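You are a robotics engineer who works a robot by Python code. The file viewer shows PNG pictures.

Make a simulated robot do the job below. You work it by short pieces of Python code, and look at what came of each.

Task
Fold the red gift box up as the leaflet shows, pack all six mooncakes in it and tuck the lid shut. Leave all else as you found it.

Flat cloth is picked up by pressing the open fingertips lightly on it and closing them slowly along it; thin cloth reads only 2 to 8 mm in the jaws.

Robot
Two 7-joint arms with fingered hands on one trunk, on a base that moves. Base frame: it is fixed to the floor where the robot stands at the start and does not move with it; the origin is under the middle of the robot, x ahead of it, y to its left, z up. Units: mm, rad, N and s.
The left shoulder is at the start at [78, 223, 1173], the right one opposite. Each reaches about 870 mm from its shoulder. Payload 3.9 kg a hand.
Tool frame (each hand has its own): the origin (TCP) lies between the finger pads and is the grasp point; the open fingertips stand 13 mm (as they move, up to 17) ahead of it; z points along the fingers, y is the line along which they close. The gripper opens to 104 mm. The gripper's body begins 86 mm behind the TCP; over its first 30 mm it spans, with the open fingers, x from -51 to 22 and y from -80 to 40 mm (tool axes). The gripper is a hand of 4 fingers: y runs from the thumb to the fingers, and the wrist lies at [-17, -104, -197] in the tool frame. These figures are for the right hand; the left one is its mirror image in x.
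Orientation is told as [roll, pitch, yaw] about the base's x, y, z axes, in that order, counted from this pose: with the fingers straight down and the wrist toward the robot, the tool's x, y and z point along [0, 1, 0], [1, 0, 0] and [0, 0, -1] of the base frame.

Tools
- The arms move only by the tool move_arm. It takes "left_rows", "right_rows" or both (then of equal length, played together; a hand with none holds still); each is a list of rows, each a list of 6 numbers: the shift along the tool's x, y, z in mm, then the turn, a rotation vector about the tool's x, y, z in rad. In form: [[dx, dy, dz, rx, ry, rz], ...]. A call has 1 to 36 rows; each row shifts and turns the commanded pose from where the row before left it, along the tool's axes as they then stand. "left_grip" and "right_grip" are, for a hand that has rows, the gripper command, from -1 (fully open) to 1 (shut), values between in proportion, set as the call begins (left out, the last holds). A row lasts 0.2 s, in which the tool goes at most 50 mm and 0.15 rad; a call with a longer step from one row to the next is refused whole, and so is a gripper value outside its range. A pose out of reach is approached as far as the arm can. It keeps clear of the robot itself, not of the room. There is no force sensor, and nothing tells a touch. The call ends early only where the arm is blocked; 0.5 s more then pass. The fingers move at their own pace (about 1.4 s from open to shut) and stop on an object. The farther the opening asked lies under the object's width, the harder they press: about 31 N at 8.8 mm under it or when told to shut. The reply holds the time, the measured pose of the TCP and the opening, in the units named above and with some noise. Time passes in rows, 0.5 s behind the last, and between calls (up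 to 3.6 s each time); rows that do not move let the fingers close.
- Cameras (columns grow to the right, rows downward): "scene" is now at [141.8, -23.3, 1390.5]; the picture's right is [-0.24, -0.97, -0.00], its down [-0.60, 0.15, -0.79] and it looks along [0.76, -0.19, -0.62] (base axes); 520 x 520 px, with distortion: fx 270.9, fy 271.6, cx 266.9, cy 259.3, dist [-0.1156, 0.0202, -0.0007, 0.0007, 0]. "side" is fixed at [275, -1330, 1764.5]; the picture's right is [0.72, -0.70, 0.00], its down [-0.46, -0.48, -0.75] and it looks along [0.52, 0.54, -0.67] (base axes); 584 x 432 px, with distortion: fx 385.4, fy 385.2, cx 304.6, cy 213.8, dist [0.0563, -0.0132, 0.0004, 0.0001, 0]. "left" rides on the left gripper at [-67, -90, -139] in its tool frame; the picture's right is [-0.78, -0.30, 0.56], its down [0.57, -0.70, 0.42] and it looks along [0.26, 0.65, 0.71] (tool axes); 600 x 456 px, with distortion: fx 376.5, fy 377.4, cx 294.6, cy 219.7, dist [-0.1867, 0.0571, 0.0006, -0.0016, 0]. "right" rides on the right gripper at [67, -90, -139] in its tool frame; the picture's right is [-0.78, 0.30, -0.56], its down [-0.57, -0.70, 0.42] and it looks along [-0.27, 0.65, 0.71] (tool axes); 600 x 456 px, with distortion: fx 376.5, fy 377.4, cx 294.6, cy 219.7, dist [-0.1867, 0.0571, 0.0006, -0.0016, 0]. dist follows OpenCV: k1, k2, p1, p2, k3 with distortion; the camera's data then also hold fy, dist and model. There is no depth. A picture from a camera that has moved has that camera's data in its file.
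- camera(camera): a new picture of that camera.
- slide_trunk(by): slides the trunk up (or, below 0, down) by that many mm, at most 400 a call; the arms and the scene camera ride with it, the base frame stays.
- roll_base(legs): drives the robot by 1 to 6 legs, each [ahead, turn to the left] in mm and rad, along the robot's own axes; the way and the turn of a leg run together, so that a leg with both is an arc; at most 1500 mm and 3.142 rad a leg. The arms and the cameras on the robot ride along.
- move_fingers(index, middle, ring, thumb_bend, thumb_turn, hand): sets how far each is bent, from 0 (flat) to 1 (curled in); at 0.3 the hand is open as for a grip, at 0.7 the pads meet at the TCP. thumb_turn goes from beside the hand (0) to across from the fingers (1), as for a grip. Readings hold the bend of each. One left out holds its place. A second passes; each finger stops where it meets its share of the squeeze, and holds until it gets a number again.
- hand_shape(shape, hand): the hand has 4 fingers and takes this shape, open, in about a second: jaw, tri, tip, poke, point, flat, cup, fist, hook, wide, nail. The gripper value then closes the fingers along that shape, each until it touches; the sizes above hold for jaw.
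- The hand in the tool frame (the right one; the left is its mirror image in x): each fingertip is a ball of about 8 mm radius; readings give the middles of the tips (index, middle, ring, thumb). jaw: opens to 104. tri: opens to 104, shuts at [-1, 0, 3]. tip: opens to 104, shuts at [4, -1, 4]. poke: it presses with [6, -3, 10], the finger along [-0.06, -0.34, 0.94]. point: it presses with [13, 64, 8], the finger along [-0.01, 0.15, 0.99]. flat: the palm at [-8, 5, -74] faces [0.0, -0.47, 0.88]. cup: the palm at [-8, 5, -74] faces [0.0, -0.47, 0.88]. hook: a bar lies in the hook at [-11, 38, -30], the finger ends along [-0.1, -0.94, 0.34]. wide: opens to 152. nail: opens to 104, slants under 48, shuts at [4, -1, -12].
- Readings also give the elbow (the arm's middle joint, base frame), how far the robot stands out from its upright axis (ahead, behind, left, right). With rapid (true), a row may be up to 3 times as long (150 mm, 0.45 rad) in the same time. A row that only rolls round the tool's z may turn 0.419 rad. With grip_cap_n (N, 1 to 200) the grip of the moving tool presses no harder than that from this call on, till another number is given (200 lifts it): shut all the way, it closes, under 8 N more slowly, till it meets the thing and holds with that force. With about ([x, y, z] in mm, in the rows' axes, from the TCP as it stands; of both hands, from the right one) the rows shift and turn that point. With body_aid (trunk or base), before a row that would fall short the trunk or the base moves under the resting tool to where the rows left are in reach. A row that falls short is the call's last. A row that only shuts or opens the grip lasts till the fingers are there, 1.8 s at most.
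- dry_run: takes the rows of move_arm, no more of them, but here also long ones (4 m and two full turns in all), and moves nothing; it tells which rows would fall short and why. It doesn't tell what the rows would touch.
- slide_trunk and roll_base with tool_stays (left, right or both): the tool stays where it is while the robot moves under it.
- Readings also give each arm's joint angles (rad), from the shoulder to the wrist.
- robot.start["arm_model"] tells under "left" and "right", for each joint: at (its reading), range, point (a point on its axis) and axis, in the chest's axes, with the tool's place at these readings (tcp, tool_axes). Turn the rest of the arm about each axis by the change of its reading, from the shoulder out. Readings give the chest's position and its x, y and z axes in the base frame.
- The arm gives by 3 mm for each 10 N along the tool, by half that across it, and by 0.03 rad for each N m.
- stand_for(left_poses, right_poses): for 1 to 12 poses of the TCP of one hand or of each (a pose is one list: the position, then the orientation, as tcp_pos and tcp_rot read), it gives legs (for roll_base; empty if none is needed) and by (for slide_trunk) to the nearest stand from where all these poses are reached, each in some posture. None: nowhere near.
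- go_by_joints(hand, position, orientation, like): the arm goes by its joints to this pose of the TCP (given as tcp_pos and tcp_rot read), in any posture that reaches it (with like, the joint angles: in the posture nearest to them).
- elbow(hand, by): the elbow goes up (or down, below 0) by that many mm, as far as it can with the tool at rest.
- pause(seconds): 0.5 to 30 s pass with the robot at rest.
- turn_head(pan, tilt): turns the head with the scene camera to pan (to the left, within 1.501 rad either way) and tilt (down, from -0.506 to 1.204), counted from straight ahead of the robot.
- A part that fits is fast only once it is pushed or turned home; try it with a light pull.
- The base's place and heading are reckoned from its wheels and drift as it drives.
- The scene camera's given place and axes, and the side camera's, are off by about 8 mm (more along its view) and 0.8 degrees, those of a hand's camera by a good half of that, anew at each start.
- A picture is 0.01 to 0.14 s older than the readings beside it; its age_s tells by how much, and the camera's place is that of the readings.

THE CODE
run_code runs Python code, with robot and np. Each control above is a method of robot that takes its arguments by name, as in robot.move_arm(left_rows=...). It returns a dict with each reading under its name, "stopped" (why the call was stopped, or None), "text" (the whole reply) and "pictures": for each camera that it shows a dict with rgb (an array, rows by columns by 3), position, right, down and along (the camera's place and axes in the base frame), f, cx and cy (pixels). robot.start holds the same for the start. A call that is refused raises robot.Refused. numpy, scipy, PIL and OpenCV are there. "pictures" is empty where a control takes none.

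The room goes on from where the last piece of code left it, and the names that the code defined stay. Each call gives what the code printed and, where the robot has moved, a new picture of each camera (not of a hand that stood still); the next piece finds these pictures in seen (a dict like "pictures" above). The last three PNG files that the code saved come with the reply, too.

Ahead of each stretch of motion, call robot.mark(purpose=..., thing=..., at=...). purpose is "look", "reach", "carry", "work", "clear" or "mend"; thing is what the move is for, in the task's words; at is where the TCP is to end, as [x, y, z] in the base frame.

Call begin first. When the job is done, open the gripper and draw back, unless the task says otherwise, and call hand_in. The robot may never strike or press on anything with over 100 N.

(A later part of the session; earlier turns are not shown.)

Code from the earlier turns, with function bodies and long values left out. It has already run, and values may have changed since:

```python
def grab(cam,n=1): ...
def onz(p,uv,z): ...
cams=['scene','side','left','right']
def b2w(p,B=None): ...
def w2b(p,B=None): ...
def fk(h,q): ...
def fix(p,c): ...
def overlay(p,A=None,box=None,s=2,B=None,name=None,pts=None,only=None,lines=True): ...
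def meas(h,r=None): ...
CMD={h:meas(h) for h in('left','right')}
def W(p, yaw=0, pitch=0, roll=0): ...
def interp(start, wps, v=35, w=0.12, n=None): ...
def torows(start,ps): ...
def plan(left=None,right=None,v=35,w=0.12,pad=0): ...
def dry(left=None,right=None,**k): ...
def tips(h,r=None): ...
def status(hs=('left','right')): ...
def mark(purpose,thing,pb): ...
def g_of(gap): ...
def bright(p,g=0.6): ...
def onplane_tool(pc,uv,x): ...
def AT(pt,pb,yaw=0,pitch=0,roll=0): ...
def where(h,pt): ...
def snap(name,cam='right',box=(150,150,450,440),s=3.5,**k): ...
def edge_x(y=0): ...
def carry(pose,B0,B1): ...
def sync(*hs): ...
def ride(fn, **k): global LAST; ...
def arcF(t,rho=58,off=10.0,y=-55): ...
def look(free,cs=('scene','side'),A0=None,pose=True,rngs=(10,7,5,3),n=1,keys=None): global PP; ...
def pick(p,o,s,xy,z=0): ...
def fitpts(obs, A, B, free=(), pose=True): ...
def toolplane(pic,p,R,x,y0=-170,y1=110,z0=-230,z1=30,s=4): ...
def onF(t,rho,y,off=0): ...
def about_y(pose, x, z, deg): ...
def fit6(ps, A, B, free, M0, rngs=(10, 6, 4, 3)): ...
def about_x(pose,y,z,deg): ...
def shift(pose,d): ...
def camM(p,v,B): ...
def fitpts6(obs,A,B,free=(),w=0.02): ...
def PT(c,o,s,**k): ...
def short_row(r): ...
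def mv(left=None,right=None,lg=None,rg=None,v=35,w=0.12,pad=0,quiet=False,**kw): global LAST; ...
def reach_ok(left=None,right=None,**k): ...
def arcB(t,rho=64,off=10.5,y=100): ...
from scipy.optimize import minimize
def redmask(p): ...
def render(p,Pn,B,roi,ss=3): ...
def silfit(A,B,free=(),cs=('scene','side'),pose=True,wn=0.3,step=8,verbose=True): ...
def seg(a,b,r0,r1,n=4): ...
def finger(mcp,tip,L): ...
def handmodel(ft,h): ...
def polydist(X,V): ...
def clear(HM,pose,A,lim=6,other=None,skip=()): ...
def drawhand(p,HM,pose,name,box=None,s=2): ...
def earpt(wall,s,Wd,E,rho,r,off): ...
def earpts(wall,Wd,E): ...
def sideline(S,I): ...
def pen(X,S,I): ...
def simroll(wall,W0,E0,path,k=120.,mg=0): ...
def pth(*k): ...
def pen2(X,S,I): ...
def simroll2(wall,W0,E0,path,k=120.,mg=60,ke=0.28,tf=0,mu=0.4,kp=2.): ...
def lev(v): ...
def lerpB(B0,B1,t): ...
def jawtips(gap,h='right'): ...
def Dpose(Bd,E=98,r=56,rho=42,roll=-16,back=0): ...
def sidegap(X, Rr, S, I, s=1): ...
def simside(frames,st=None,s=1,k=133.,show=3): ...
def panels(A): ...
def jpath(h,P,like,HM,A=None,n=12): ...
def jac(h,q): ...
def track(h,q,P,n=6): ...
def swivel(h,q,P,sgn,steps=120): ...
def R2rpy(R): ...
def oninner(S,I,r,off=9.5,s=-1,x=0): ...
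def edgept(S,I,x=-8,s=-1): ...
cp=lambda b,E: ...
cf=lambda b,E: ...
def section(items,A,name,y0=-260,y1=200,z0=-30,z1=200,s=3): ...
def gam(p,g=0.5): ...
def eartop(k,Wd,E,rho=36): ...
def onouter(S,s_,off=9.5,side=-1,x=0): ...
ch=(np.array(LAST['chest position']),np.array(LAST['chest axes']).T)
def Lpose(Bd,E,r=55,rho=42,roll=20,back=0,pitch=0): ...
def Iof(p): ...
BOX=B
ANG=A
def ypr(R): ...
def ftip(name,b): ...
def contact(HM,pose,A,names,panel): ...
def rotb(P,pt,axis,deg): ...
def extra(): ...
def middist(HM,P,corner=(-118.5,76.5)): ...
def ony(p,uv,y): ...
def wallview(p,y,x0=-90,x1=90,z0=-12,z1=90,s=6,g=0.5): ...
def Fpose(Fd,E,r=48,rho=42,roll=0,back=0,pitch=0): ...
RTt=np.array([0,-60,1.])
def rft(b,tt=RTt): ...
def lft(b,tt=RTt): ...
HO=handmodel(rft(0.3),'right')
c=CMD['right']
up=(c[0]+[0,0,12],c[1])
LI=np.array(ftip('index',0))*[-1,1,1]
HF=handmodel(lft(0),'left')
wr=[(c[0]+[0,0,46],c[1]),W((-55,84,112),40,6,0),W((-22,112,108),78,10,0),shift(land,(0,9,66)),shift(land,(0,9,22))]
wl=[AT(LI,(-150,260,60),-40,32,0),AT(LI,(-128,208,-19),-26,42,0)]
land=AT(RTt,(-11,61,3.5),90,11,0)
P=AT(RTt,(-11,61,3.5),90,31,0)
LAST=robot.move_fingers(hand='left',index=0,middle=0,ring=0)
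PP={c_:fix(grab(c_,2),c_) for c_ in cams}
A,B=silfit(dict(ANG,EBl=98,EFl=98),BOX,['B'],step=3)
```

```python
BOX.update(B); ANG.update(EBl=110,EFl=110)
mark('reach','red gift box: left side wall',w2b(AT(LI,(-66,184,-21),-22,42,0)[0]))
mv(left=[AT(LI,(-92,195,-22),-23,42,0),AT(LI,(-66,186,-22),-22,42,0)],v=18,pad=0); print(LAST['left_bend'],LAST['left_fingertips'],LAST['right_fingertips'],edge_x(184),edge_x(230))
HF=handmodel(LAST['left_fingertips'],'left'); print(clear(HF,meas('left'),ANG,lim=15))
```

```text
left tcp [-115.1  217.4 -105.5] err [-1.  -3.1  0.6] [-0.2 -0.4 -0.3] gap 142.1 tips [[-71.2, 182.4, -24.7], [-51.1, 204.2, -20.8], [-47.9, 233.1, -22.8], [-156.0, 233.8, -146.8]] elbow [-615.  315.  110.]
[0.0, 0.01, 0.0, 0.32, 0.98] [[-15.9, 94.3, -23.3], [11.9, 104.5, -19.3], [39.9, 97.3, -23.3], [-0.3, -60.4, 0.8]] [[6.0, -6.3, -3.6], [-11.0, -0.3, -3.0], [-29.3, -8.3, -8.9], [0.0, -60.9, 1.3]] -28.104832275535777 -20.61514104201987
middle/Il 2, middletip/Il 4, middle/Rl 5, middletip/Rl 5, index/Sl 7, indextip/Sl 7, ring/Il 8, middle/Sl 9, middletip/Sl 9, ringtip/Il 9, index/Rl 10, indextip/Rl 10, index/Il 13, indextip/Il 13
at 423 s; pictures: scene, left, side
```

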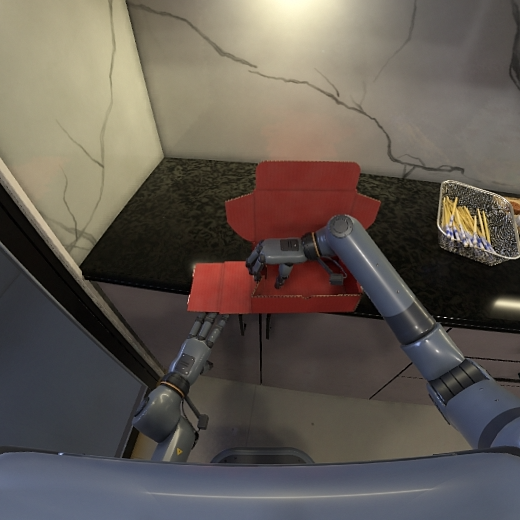

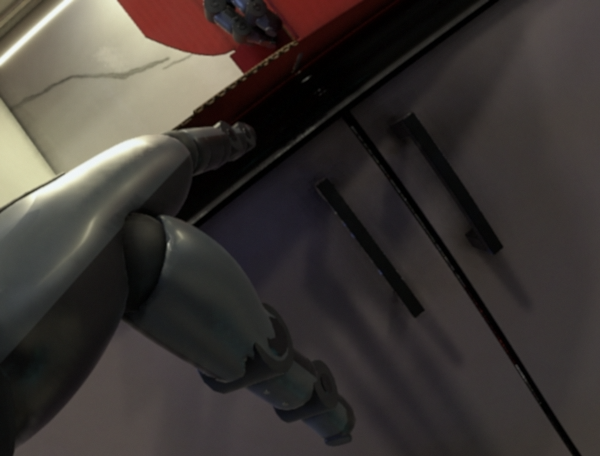

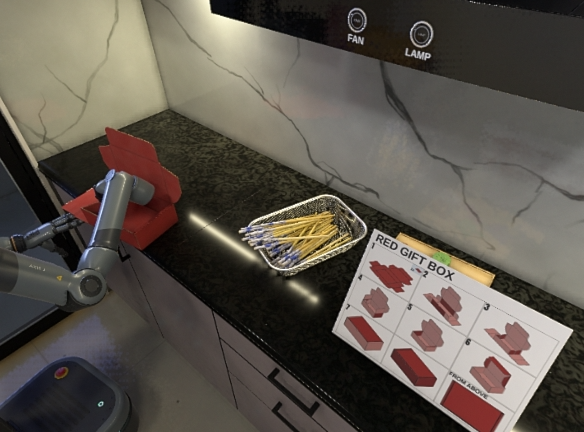

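```python
LI=np.array([-15.9,95,-23.3]); HRm=(handmodel(LAST['right_fingertips'],'right'),meas('right'))
for S in (75,80,85,90): print(S,clear(HRm[0],HRm[1],dict(ANG,Sl=S),lim=5,skip=('EBl','EFl','floor')))
def L1pose(S):
    x=np.interp(S,[0,25,80],[-60,-56,-42]); return AT(LI,onouter(S,58,9.5,1,x)+[0,2,-0.5],np.interp(S,[0,90],[-22,-38]),np.interp(S,[0,90],[42,38]),np.interp(S,[0,20],[0,-6]))
for S in (0,10,20,35,50,65,80,88): print(S,clear(HF,L1pose(S),dict(ANG,Sl=S),lim=6,other=HRm))
wl=[L1pose(S) for S in (0,10,20,32,45)]
assert reach_ok(left=wl+[L1pose(65),L1pose(85)])
mark('work','red gift box: left outer wall up',w2b(L1pose(85)[0]))
mv(left=wl,v=13,pad=0); print(LAST['left_bend'],LAST['left_fingertips']); status(['right'])
PP={c_:fix(grab(c_,2),c_) for c_ in cams}
A,B=silfit(dict(ANG,Sl=45),BOX,['Sl'],step=4)
overlay(PP['scene'],A,(170,200,380,350),5,B,'s.png')
```

```text
75 thumbtip/counter 4
80 middle/Il 1, middle/Rl 1, middle/Sl 2, middletip/Sl 3, thumbtip/counter 4
85 middle/Il -7, middle/Rl -5, middle/Sl -4, middletip/Sl -2, thumbtip/counter 4
90 middle/Sl -10, middle/Il -10, middle/Rl -9, middletip/Sl -7, ring/Il -2, ring/Rl -0, ring/Sl 2, index/Il 2, index/Rl 2, index/Sl 4, thumbtip/counter 4, ringtip/Sl 5
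0 middle/Il -11, middletip/Il -9, index/Sl -7, indextip/Sl -7, ring/Il -6, ringtip/Il -4, middletip/Rl -3, index/Rl -3, indextip/Rl -3, middle/Rl -2, index/Il 0, middletip/Sl 2, indextip/Il 3, middle/Sl 4
10 index/Sl -6, middle/Il -5, indextip/Sl -5, index/Rl -4, indextip/Rl -3, middletip/Il -3, index/Il -3, middle/Rl 1, middletip/Rl 1, indextip/Il 2, ringtip/counter 5, middletip/counter 5, middletip/Sl 6
20 index/Rl -3, index/Sl -3, indextip/Sl -3, index/Il -2, indextip/Rl -2, indextip/Il 2, ringtip/counter 3, middle/Il 3, middletip/Il 3, middle/Rl 6, middletip/Rl 6
35 index/Sl 1, indextip/Sl 1, index/Rl 1, indextip/Rl 1, index/Il 2, indextip/Il 4
50 indextip/Sl 3, index/Sl 4, index/Rl 5, indextip/Rl 5
65 indextip/Sl 3
80 indextip/Sl 3
88 indextip/Sl 3
left tcp [-93.8 210.9 -46.1] err [-0.4 -2.8  1. ] [-0.2 -0.1  0. ] gap 142.9 tips [[-51.0, 170.9, 34.4], [-27.5, 188.0, 36.0], [-18.8, 216.5, 31.0], [-133.7, 233.3, -85.6]] elbow [-564.  452.  120.]
[0.0, 0.0, 0.0, 0.32, 0.98] [[-16.0, 95.5, -23.2], [11.0, 105.6, -19.7], [39.9, 97.3, -23.3], [-0.3, -60.4, 0.8]]
right tcp [-10.6 110.2  42.3] err [ 0.1 -2.   7. ] [-1.  -0.2 -0.3] gap 39.4 tips [[-16.6, 102.9, 42.3], [0.4, 108.4, 44.7], [18.7, 98.5, 45.8], [-10.7, 58.1, 10.7]] elbow [-314. -219.  127.]
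{'F': 87.0, 'B': 88.7, 'L': 0.0, 'EBl': 110.0, 'EBr': 89.0, 'EFl': 110.0, 'EFr': 89.0, 'TR': 0.0, 'Sl': 49.4, 'Il': 0.0, 'Sr': 90.0, 'Ir': 180.0} ([543.9, -228.8, 862.0], 15.07) cost 2376
at 425 s; pictures: scene, left, side, s.png
```

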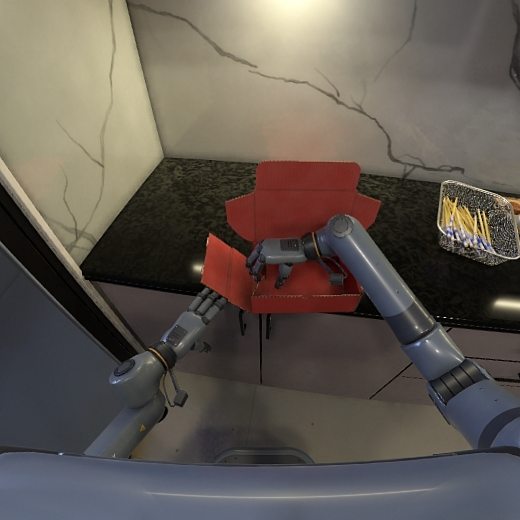

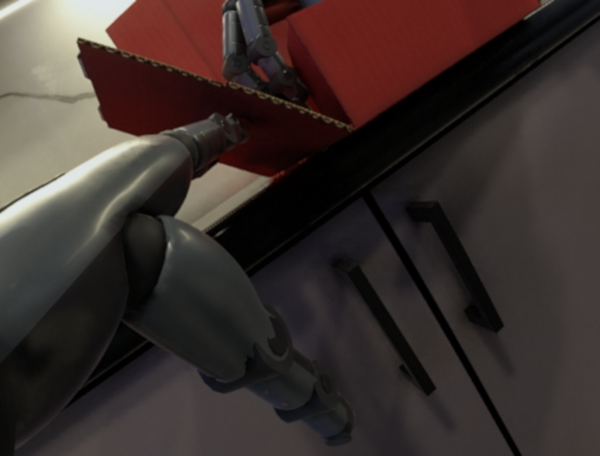

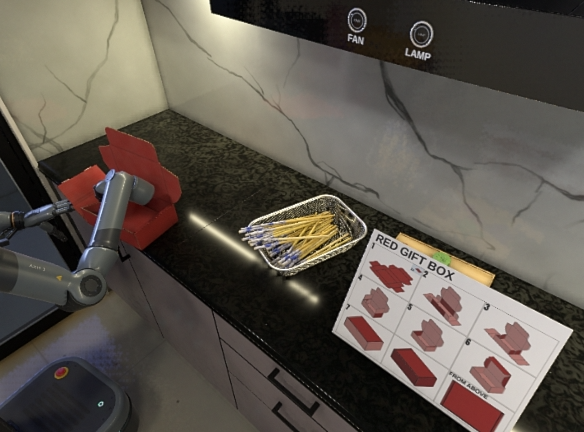

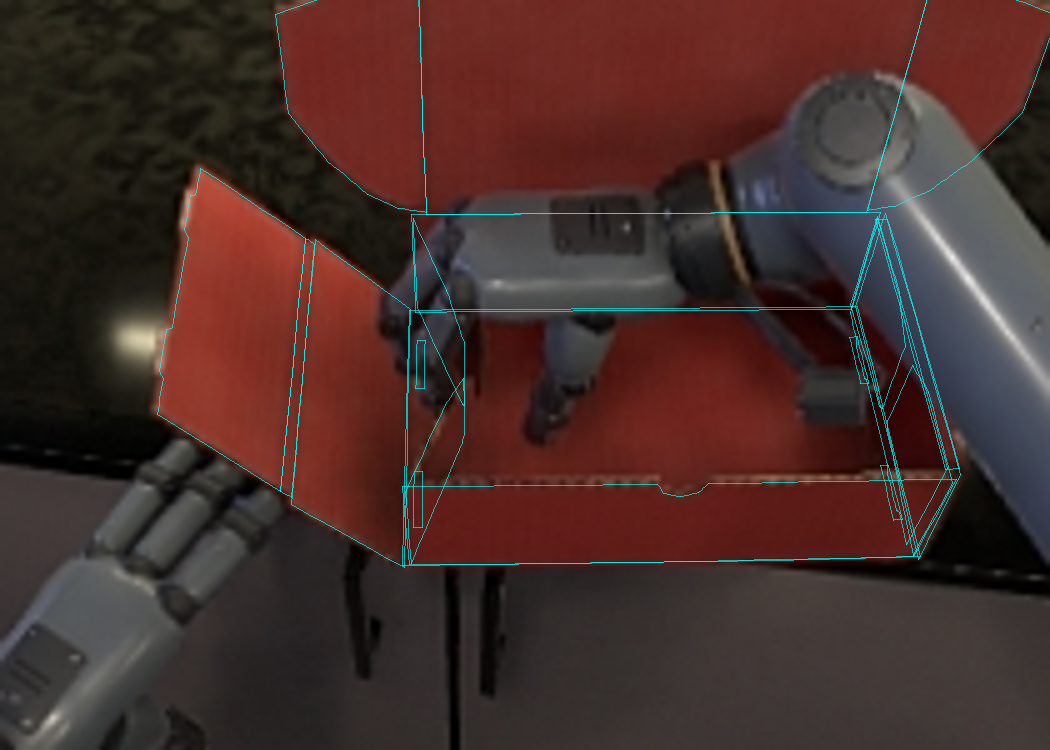

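```python
BOX.update(B)
mv(left=[L1pose(S) for S in (58,70,82)],v=13,pad=0); status(['right'])
PP={c_:fix(grab(c_,1),c_) for c_ in ('scene','side')}
A,B=silfit(dict(ANG,Sl=82),BOX,['Sl'],step=4)
mark('clear','red gift box: left outer wall',w2b(L1pose(30)[0]))
mv(left=[L1pose(62),L1pose(45),shift(L1pose(30),(-8,10,0))],v=20,pad=1)
PP={c_:fix(grab(c_,2),c_) for c_ in cams}
A,B=silfit(dict(ANG,Sl=42),BOX,['Sl','Il'],step=4)
overlay(PP['scene'],A,(170,200,380,350),5,B,'s.png')
overlay(bright(PP['left'],0.6),A,None,2,B,'l.png',only=('Sl','Il','F'))
```

```text
left tcp [-82.7 187.7 -23.8] err [-1.2 -1.7 -0.2] [-0.4  0.1  0.4] gap 141.0 tips [[-42.9, 141.4, 51.8], [-16.7, 156.7, 57.1], [-5.6, 184.1, 51.3], [-120.9, 214.9, -62.0]] elbow [-519.  502.  133.]
right tcp [-10.6 109.8  42.4] err [ 0.3 -2.3  7.1] [-0.9 -0.1 -0.2] gap 40.3 tips [[-16.8, 103.2, 42.3], [0.4, 107.0, 45.8], [18.1, 99.7, 45.3], [-10.4, 57.8, 10.8]] elbow [-313. -224.  129.]
{'F': 87.0, 'B': 88.7, 'L': 0.0, 'EBl': 110.0, 'EBr': 89.0, 'EFl': 110.0, 'EFr': 89.0, 'TR': 0.0, 'Sl': 81.4, 'Il': 0.0, 'Sr': 90.0, 'Ir': 180.0} ([544.3, -230.0, 862.0], 15.51) cost 2387
left tcp [-107.   224.8  -60.5] err [-0.8 -3.7  0.8] [-0.1 -0.2 -0.2] gap 146.1 tips [[-63.8, 187.2, 25.5], [-40.3, 205.4, 23.4], [-33.3, 234.0, 17.5], [-147.3, 245.3, -100.6]] elbow [-592.  425.  117.]
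{'F': 87.0, 'B': 88.7, 'L': 0.0, 'EBl': 110.0, 'EBr': 89.0, 'EFl': 110.0, 'EFr': 89.0, 'TR': 0.0, 'Sl': 37.8, 'Il': 0.4, 'Sr': 90.0, 'Ir': 180.0} ([544.6, -228.3, 862.0], 15.36) cost 2401
at 428 s; pictures: scene, right, left, side, s.png, l.png
```

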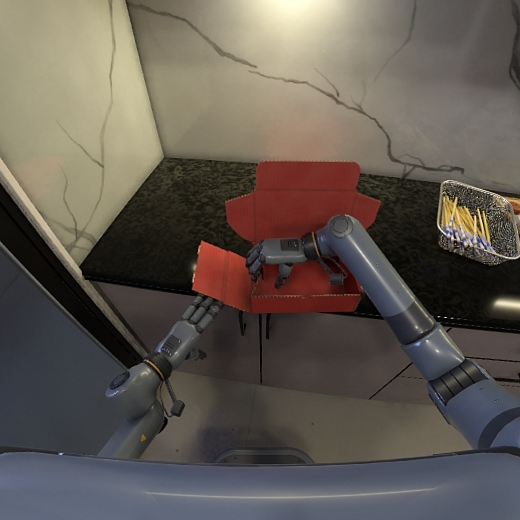

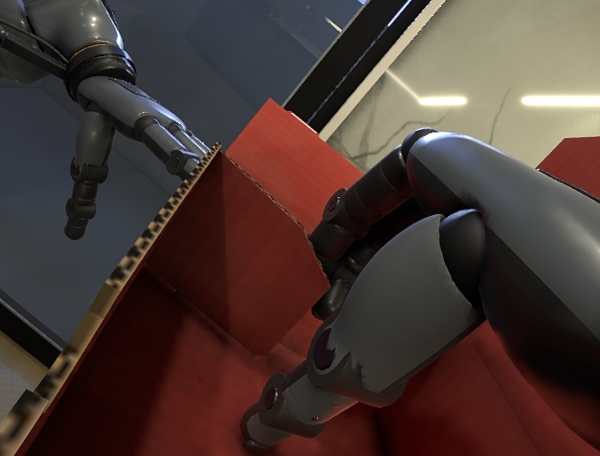

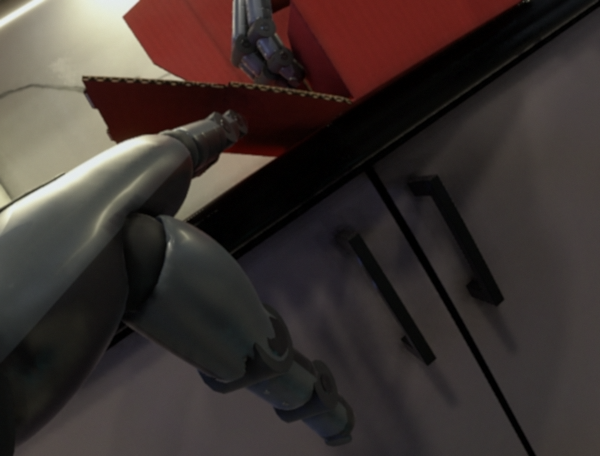

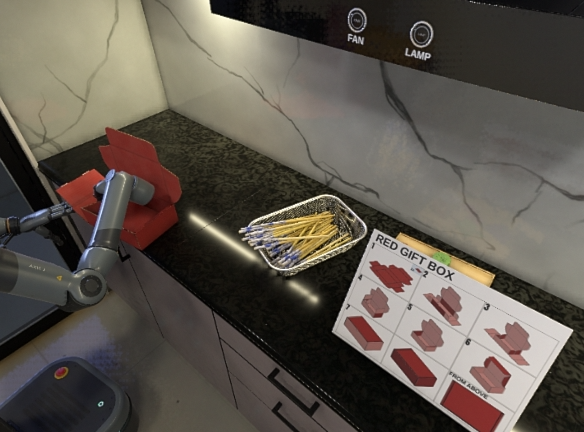

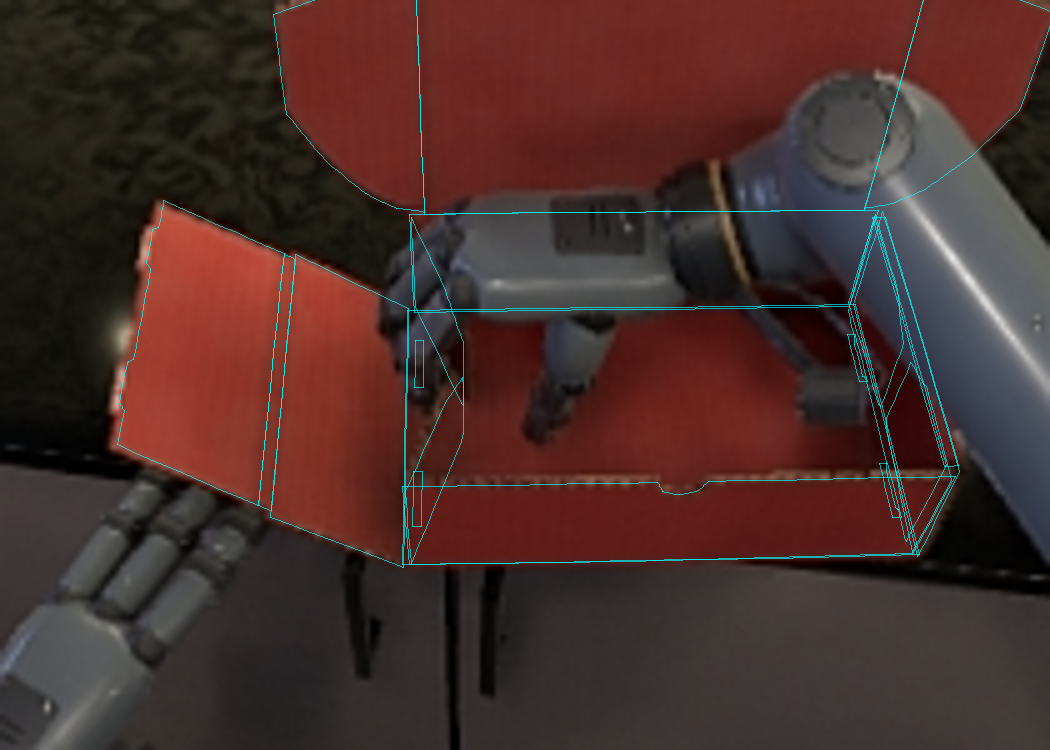

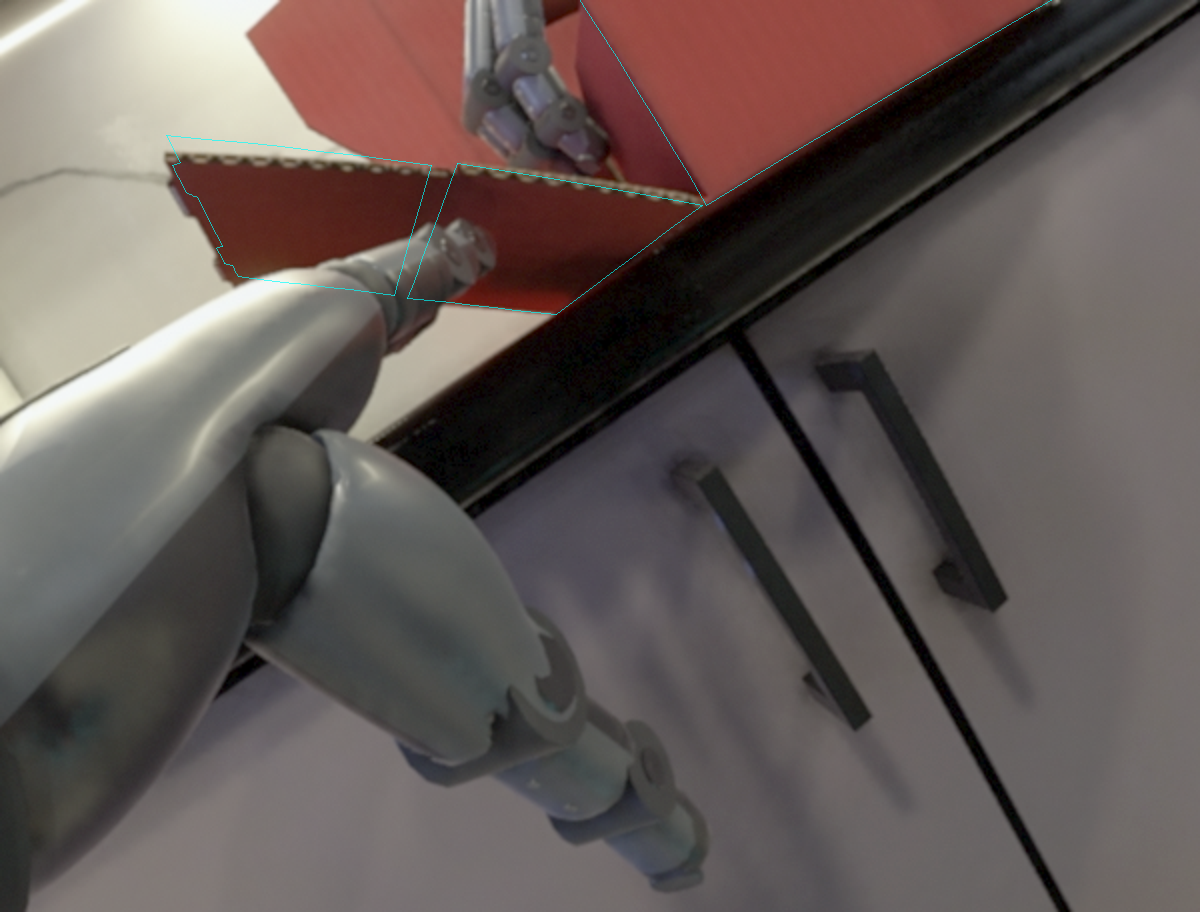

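```python
BOX.update(B); ANG.update(Sl=37,Il=-3,F=88)
def seg2(X,a,b):
    d=b-a; L=np.linalg.norm(d); u=d/L; t=(X-a)@u; n=np.array([u[1],-u[0]]); off=(X-a)@n
    tc=np.clip(t,0,L); dist=np.linalg.norm(X-(a+tc[:,None]*u),axis=1)
    return np.where((t>0)&(t<L),off,dist),t
def dense(HM):
    nm,C,R=HM; N=[];Cs=[];Rs=[]
    for i in range(len(nm)):
        N.append(nm[i]);Cs.append(C[i]);Rs.append(R[i])
        if i+1<len(nm) and np.linalg.norm(C[i+1]-C[i])<25 and nm[i][:4]==nm[i+1][:4]:
            for f in (1/3,2/3): N.append(nm[i]);Cs.append(C[i]*(1-f)+C[i+1]*f);Rs.append(R[i]*(1-f)+R[i+1]*f)
    return N,np.array(Cs),np.array(Rs)
def roll_sim(HM,poses,S=37.,I=-3.,Smax=81.,Imax=0.,show=True):
    nm,C,R=dense(HM); keep=np.array([not n.startswith(('wrist','camera','ring_w')) for n in nm]); C=C[keep]; R=R[keep]; nm=[n for n,k in zip(nm,keep) if k]; out=[]
    for P in poses:
        X=w2b(P[0]+C@P[1].T)[:,1:]
        def gaps(v):
            Q=sideline(*v); g1,t1=seg2(X,Q[0],Q[1]); g2,t2=seg2(X,Q[2],Q[3])
            g1=np.where(g1<-14,-g1,g1); g2=np.where(g2<-14,-g2,g2)
            return g1-R-1.5,g2-R-1.5,t1,t2
        def E(v):
            s,i=v; es=(s-0.455*Smax)**2/0.545/2 if s<Smax else (Smax*0.545)**2/0.545/2+(s*s-Smax**2)/2
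            ei=(i-0.5*Imax)**2/0.5/4 if i<Imax else (Imax*0.5)**2/0.5/4+(i*i-Imax**2)/4
            g1,g2,_,_=gaps(v); return es+ei+300*((np.minimum(g1,0)**2).max()+(np.minimum(g2,0)**2).max())+3000*max(0,s-90.5)**2
        v=minimize(E,[S+1,I+1],method='Nelder-Mead',options=dict(xatol=0.1,fatol=0.1)).x; S,I=v; Smax=max(Smax,S); Imax=max(Imax,I)
        g1,g2,t1,t2=gaps(v); a=g1.argmin(); b=g2.argmin(); out.append((S,I))
        if show: print('S %.0f I %.0f | outer %s gap %.0f s %.0f | inner %s gap %.1f r %.0f'%(S,I,nm[a],g1[a],t1[a],nm[b],g2[b],t2[b]),'tip',w2b(P[0]+P[1]@FTl).round(0),clear(HM,P,dict(ANG,Sl=S,Il=I),lim=8,skip=('Sl','Il')))
    return out
GAP=60; jt=jawtips(GAP,'left'); FTl=jt[1]; TTl=jt[3]; HJ=handmodel(jt,'left'); print(jt.round(1))
kp=[(262,62,52),(245,76,53),(225,90,54),(200,106,56),(175,118,58),(150,123,60),(125,123,60),(105,121,58),(88,116,52),(74,103,40),(66,87,26),(64,72,14),(67,57,3),(73,44,-4),(82,34,-6)]
poses=[AT(FTl,(11,y,z),-87,p,0) for y,z,p in kp]
_=roll_sim(HJ,poses)
```

```text
[[ -9.9  37.4   7.3]
 [ 11.   38.    7.9]
 [ 32.9  38.    3.9]
 [ -0.  -38.4   5.8]]
S 37 I 0 | outer indextip gap 72 s 148 | inner middle gap 13.9 r 81 tip [ 11. 262.  62.] thumbtip/counter -3
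S 39 I 1 | outer indextip gap 62 s 142 | inner middle gap 0.0 r 76 tip [ 11. 245.  76.] 
S 48 I 2 | outer indextip gap 54 s 135 | inner middle gap -0.0 r 70 tip [ 11. 225.  90.] 
S 49 I 23 | outer indextip gap 49 s 130 | inner middle gap -0.0 r 68 tip [ 11. 200. 106.] 
S 57 I 34 | outer thumbtip gap 44 s 97 | inner indextip gap -0.0 r 51 tip [ 11. 175. 118.] 
S 62 I 48 | outer thumbtip gap 22 s 82 | inner indextip gap -0.0 r 52 tip [ 11. 150. 123.] 
S 64 I 65 | outer thumbtip gap 1 s 70 | inner indextip gap -0.1 r 59 tip [ 11. 125. 123.] thumbtip/Rl 3
S 77 I 60 | outer thumbtip gap -0 s 62 | inner indextip gap -0.0 r 54 tip [ 11. 105. 121.] thumbtip/Rl 6
S 87 I 57 | outer thumbtip gap -0 s 58 | inner indextip gap -0.0 r 52 tip [ 11.  88. 116.] 
S 90 I 71 | outer thumbtip gap -0 s 56 | inner indextip gap -0.0 r 52 tip [ 11.  74. 103.] 
S 88 I 91 | outer thumbtip gap -0 s 57 | inner middletip gap -0.1 r 55 tip [11. 66. 87.] thumbtip/Rl 6
S 85 I 108 | outer thumbtip gap -0 s 57 | inner middletip gap -0.1 r 60 tip [11. 64. 72.] thumbtip/Rl 2, thumb/Rl 4
S 83 I 123 | outer thumbtip gap -0 s 76 | inner middletip gap -0.1 r 63 tip [11. 67. 57.] thumbtip/Rl 2, thumb/Rl 2
S 80 I 136 | outer thumb gap -0 s 77 | inner middletip gap -0.1 r 65 tip [11. 73. 44.] thumb/Rl 1, thumbtip/Rl 1
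S 76 I 148 | outer thumb gap -0 s 78 | inner middletip gap -0.1 r 66 tip [11. 82. 34.] thumb/Rl 1, thumbtip/Rl 3, middletip/EBl 3, indextip/EFl 4, index/EFl 7
at 428 s; pictures: none, as the robot has not moved
```

```python
p=PP['scene']; print(onz(p,(82,277),862.),onz(p,(163,157),862.),onz(p,(120,215),862.))
def setch():
    global ch
    ch=(np.array(LAST['chest position'],float),np.array(LAST['chest axes'],float).T)
def armpath(h,poses,every=1):
    setch(); q=np.array(LAST[h+'_joint angles'],float); out=[]
    for i,P in enumerate(poses):
        q,e=track(h,q,P); pts=fk(h,q)[2]; Wd=ch[0]+pts@ch[1].T; out.append((q,e,Wd))
        if i%every==0 or i==len(poses)-1: print(i,'err %.3f'%e,'q',q.round(2).tolist(),'elbow',Wd[3].round(),'wrist',Wd[5].round())
    return out
OFFL=np.array([0,2.5,-1.])
def LP(y,z,pitch,yaw=-87,x=11,roll=0,pt=None): return AT(FTl if pt is None else pt,np.array([x,y,z])+OFFL,yaw,pitch,roll)
wl0=[shift(CMD['left'],(-42,18,10)),LP(275,55,46,-52,-100),LP(268,72,48,-72,-25)]
kp=[(245,77,52,-76,-5),(225,90,54,-80,5),(200,104,56,-84,11),(175,114,58,-87,11),(150,118,60,-88,11),(125,117,60,-89,11),(105,116,58,-89,11),(88,113,53,-89,11)]
wl1=[LP(y,z,p_,yw,x) for y,z,p_,yw,x in kp]
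for P in interp(CMD['left'],wl0,25,0.12): print(w2b(P[0]).round(),clear(HJ,P,ANG,lim=8))
_=roll_sim(HJ,wl1)
_=armpath('left',interp(CMD['left'],wl0+wl1,30,0.12),3)
```

```text
[[417.8 346.7 862. ]] [[1060.4  447.6  862. ]] [[674.1 395.7 862. ]]
[-127.  238.  -56.] 
[-148.  247.  -51.] 
[-143.  259.  -30.] 
[-138.  271.  -10.] 
[-133.  284.   11.] 
[-128.  296.   32.] 
[-108.  296.   36.] 
[-87. 296.  40.] 
[-66. 297.  44.] 
[-45. 297.  48.] 
S 38 I 2 | outer indextip gap 60 s 141 | inner middle gap -0.0 r 78 tip [ -5. 248.  76.] 
S 47 I 3 | outer indextip gap 53 s 134 | inner middle gap 0.0 r 71 tip [  5. 228.  89.] 
S 49 I 22 | outer indextip gap 47 s 129 | inner middle gap -0.0 r 67 tip [ 11. 203. 103.] 
S 57 I 31 | outer indextip gap 45 s 124 | inner indextip gap -0.0 r 47 tip [ 11. 178. 113.] 
S 63 I 45 | outer thumbtip gap 28 s 78 | inner indextip gap -0.0 r 45 tip [ 11. 153. 117.] 
S 66 I 65 | outer thumbtip gap 9 s 65 | inner middletip gap -0.1 r 49 tip [ 11. 128. 116.] 
S 73 I 69 | outer thumbtip gap -0 s 57 | inner middletip gap -0.0 r 52 tip [ 11. 108. 115.] 
S 85 I 63 | outer thumbtip gap -0 s 54 | inner middletip gap -0.1 r 49 tip [ 11.  90. 112.] 
0 err 0.000 q [-0.61, 0.45, -0.37, 1.91, -0.76, 0.29, 0.97] elbow [-159.   26.  993.] wrist [166.  47. 885.]
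3 err 0.000 q [-0.62, 0.67, -0.27, 1.98, -0.69, 0.47, 1.06] elbow [-168.   83. 1026.] wrist [159. 109. 922.]
6 err 0.000 q [-0.38, 0.9, -0.23, 1.83, -0.59, 0.77, 1.17] elbow [-108.  158. 1043.] wrist [224. 190. 958.]
9 err 0.000 q [0.06, 0.9, -0.43, 1.46, -0.54, 1.08, 1.21] elbow [   4.  185. 1033.] wrist [337. 232. 958.]
12 err 0.000 q [0.32, 0.78, -0.56, 1.27, -0.53, 1.24, 1.23] elbow [  79.  170. 1024.] wrist [416. 204. 961.]
15 err 0.000 q [0.41, 0.64, -0.63, 1.23, -0.54, 1.22, 1.23] elbow [ 116.  142. 1011.] wrist [457. 137. 957.]
17 err 0.000 q [0.46, 0.66, -0.69, 1.3, -0.63, 1.09, 1.32] elbow [ 127.  146. 1019.] wrist [467. 102. 983.]
at 428 s; pictures: none, as the robot has not moved
```

```python
HJr=handmodel(jawtips(60),'right')
hold=W((-9,-48,10),88,0,0)
c=CMD['right']
wr=[shift(c,(0,0,52)),W((-10,50,100),89,20,0),W((-9,-30,60),88,5,0),W((-9,-48,26),88,0,0),(*hold,9)]
for P in interp(wr[0],wr[1:],20,0.12): print(w2b(P[0]).round(),clear(HJr,P,dict(ANG,EBl=87,EFl=87),lim=6))
assert reach_ok(left=wl0,right=wr)
mark('reach','red gift box: floor (hold) and left inner wall',w2b(hold[0]))
LAST=robot.move_fingers(hand='right',index=0.48,middle=0.48,ring=0.48)
mv(left=wl0[:1],right=wr[:1],lg=g_of(60),v=26,quiet=True)
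mv(left=wl0[1:],right=wr[1:],rg=g_of(60),v=32,pad=0)
ANG.update(EBl=87,EFl=87)
PP={c_:fix(grab(c_,2),c_) for c_ in cams}
A,B=silfit(ANG,BOX,['Sl','Il'],step=4)
overlay(PP['scene'],A,(170,200,380,350),5,B,'s.png')
overlay(bright(PP['right'],0.6),A,None,2,B,'r.png',only=('Sl','Il','EFl','EBl'))
```

```text
[-11.  96.  90.] 
[-11.  81.  94.] 
[-10.  65.  97.] 
[-10.  50. 100.] 
[-10.  34.  92.] 
[-10.  18.  84.] 
[-9.  2. 76.] 
[ -9. -14.  68.] 
[ -9. -30.  60.] 
[ -9. -39.  43.] 
[ -9. -48.  26.] 
[ -9. -48.  18.] middletip/floor 1, indextip/floor 1, thumbtip/floor 3, middletip/counter 4, indextip/counter 4, ringtip/floor 5, thumbtip/counter 6
[ -9. -48.  10.] middletip/floor -7, indextip/floor -7, thumbtip/floor -5, middletip/counter -4, indextip/counter -4, ringtip/floor -3, thumbtip/counter -2, ringtip/counter -0, middle/floor 5
left tcp [-45.4 294.2  49.5] err [-0.3 -2.7  1.4] [-0.2  0.1  0.1] gap 60.0 tips [[-46.1, 264.4, 75.4], [-26.2, 271.4, 74.6], [-6.3, 280.2, 77.9], [-52.5, 317.2, 18.6]] elbow [-429.  552.  183.]
right tcp [-10.2 -50.5  12.5] err [-1.2 -2.5  2.5] [ 0.3  0.1 -0.2] gap 58.4 tips [[-18.8, -12.4, 9.3], [2.3, -13.1, 9.4], [24.6, -13.3, 12.3], [-12.2, -88.5, 10.2]] elbow [-321. -294.  174.]
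{'F': 88.0, 'B': 88.7, 'L': 0.0, 'EBl': 87.0, 'EBr': 89.0, 'EFl': 87.0, 'EFr': 89.0, 'TR': 0.0, 'Sl': 37.2, 'Il': -2.7, 'Sr': 90.0, 'Ir': 180.0} ([544.6, -228.6, 862.0], 15.41) cost 2013
at 434 s; pictures: scene, right, left, side, s.png, r.png
```

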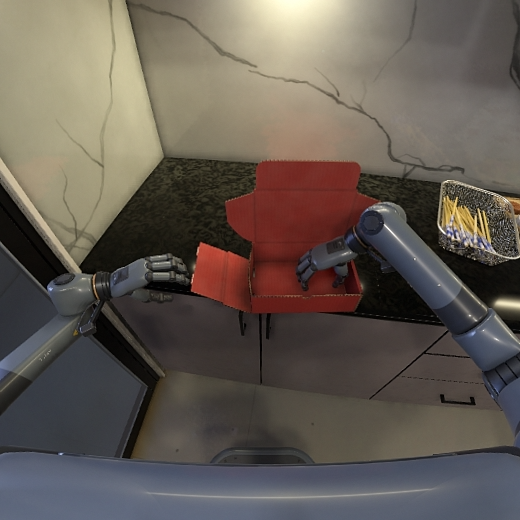

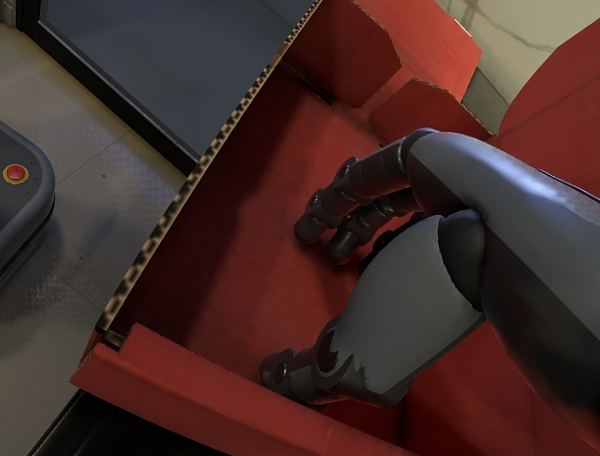

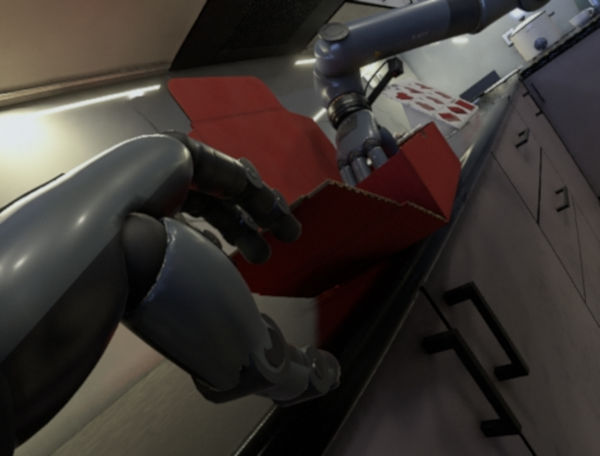

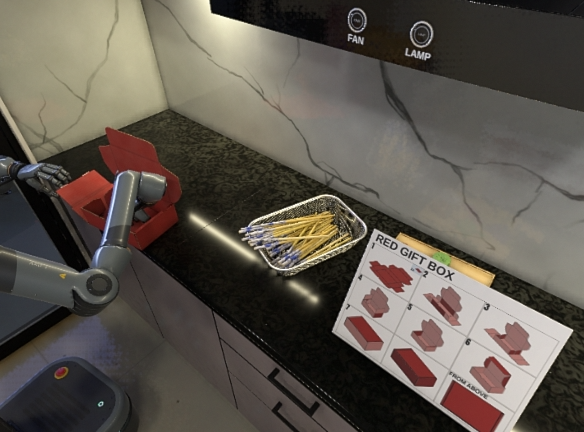

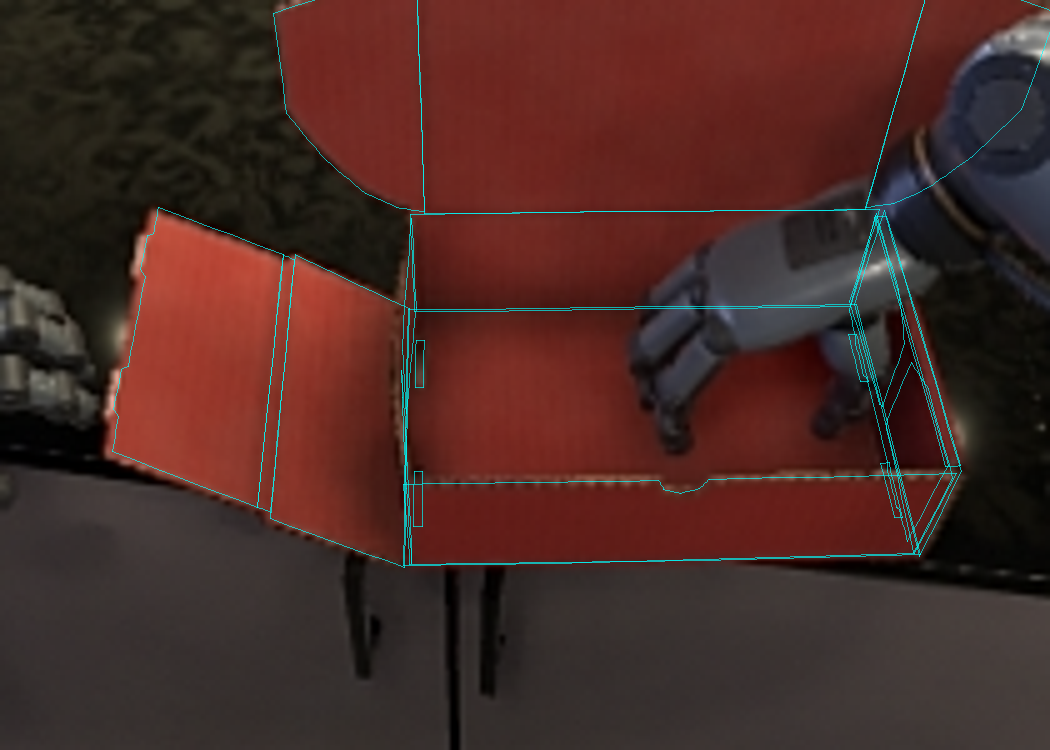

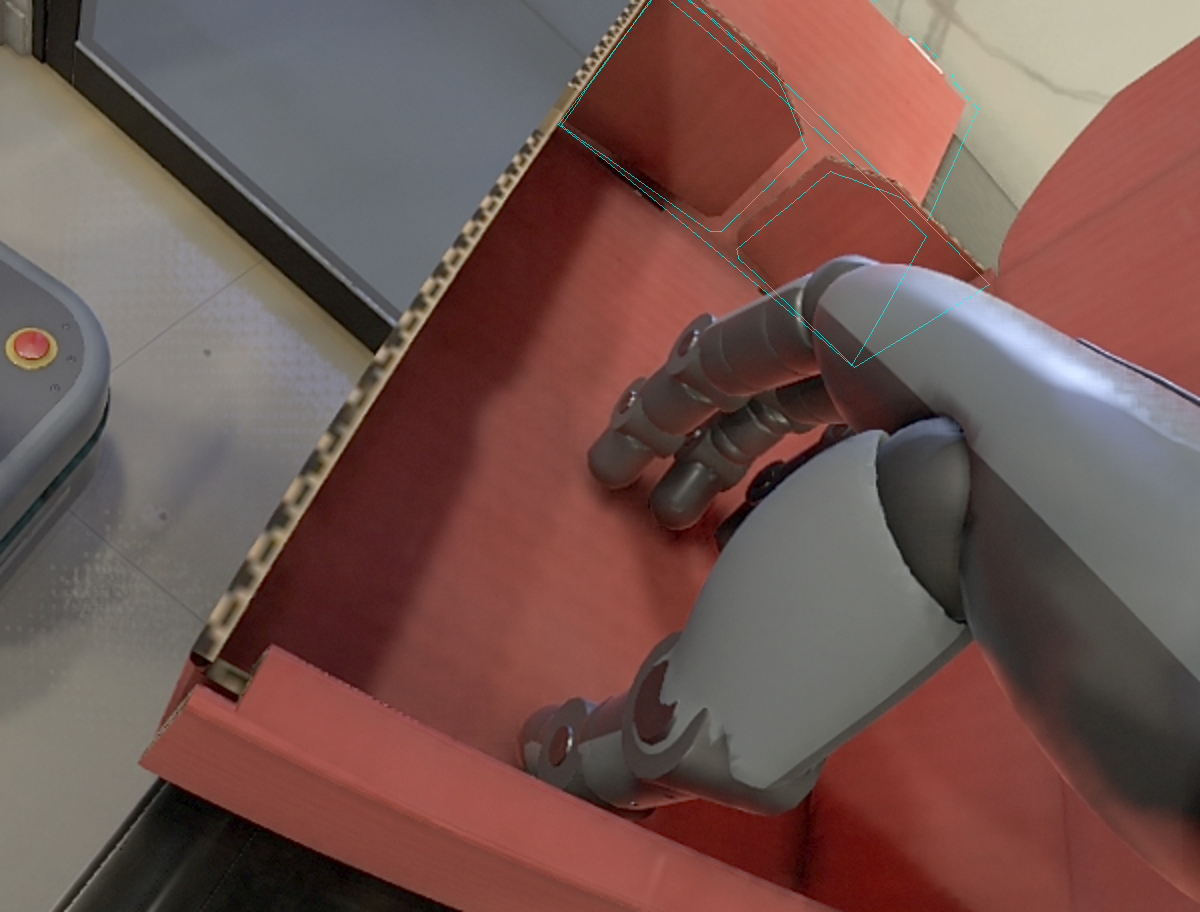

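```python
BOX.update(B); hold=W((-9,-48,6),88,0,0)
mark('work','red gift box: roll the left inner wall over',w2b(wl1[-1][0]))
mv(left=wl1[:6],right=[hold],v=16,w=0.1); print(LAST['left_fingertips'])
def look(A0,free=('Sl','Il'),hand='left'):
    global PP,A,B
    PP={c_:fix(grab(c_,2),c_) for c_ in cams}
    A,B=silfit(A0,BOX,list(free),step=5)
    overlay(PP['scene'],A,(170,200,380,350),5,B,'s.png')
    overlay(bright(PP[hand],0.6),A,None,2,B,'l.png',only=('Sl','Il','F'))
look(dict(ANG,Sl=66,Il=60))
```

```text
left tcp [  0.2 151.1  89.6] err [ 0.4 -2.3  2.6] [-0.1 -0.2 -0. ] gap 60.2 tips [[-9.6, 129.1, 119.0], [11.6, 128.5, 121.2], [33.2, 132.7, 122.9], [0.5, 168.2, 54.3]] elbow [-313.  474.  150.]
right tcp [-10.2 -50.2  12.7] err [-1.2 -2.2  6.7] [-0.  -0.1 -0.2] gap 56.7 tips [[-18.8, -16.2, 8.8], [2.5, -14.5, 8.4], [24.6, -13.0, 12.3], [-11.7, -87.0, 9.8]] elbow [-320. -297.  170.]
[[-10.0, 36.4, 4.3], [11.2, 38.7, 4.0], [32.8, 38.2, -0.1], [0.5, -39.1, 2.7]]
{'F': 88.0, 'B': 88.7, 'L': 0.0, 'EBl': 87.0, 'EBr': 89.0, 'EFl': 87.0, 'EFr': 89.0, 'TR': 0.0, 'Sl': 89.5, 'Il': 8.8, 'Sr': 90.0, 'Ir': 180.0} ([545.6, -229.3, 862.0], 15.92) cost 1970
at 438 s; pictures: scene, left, side, s.png, l.png
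```

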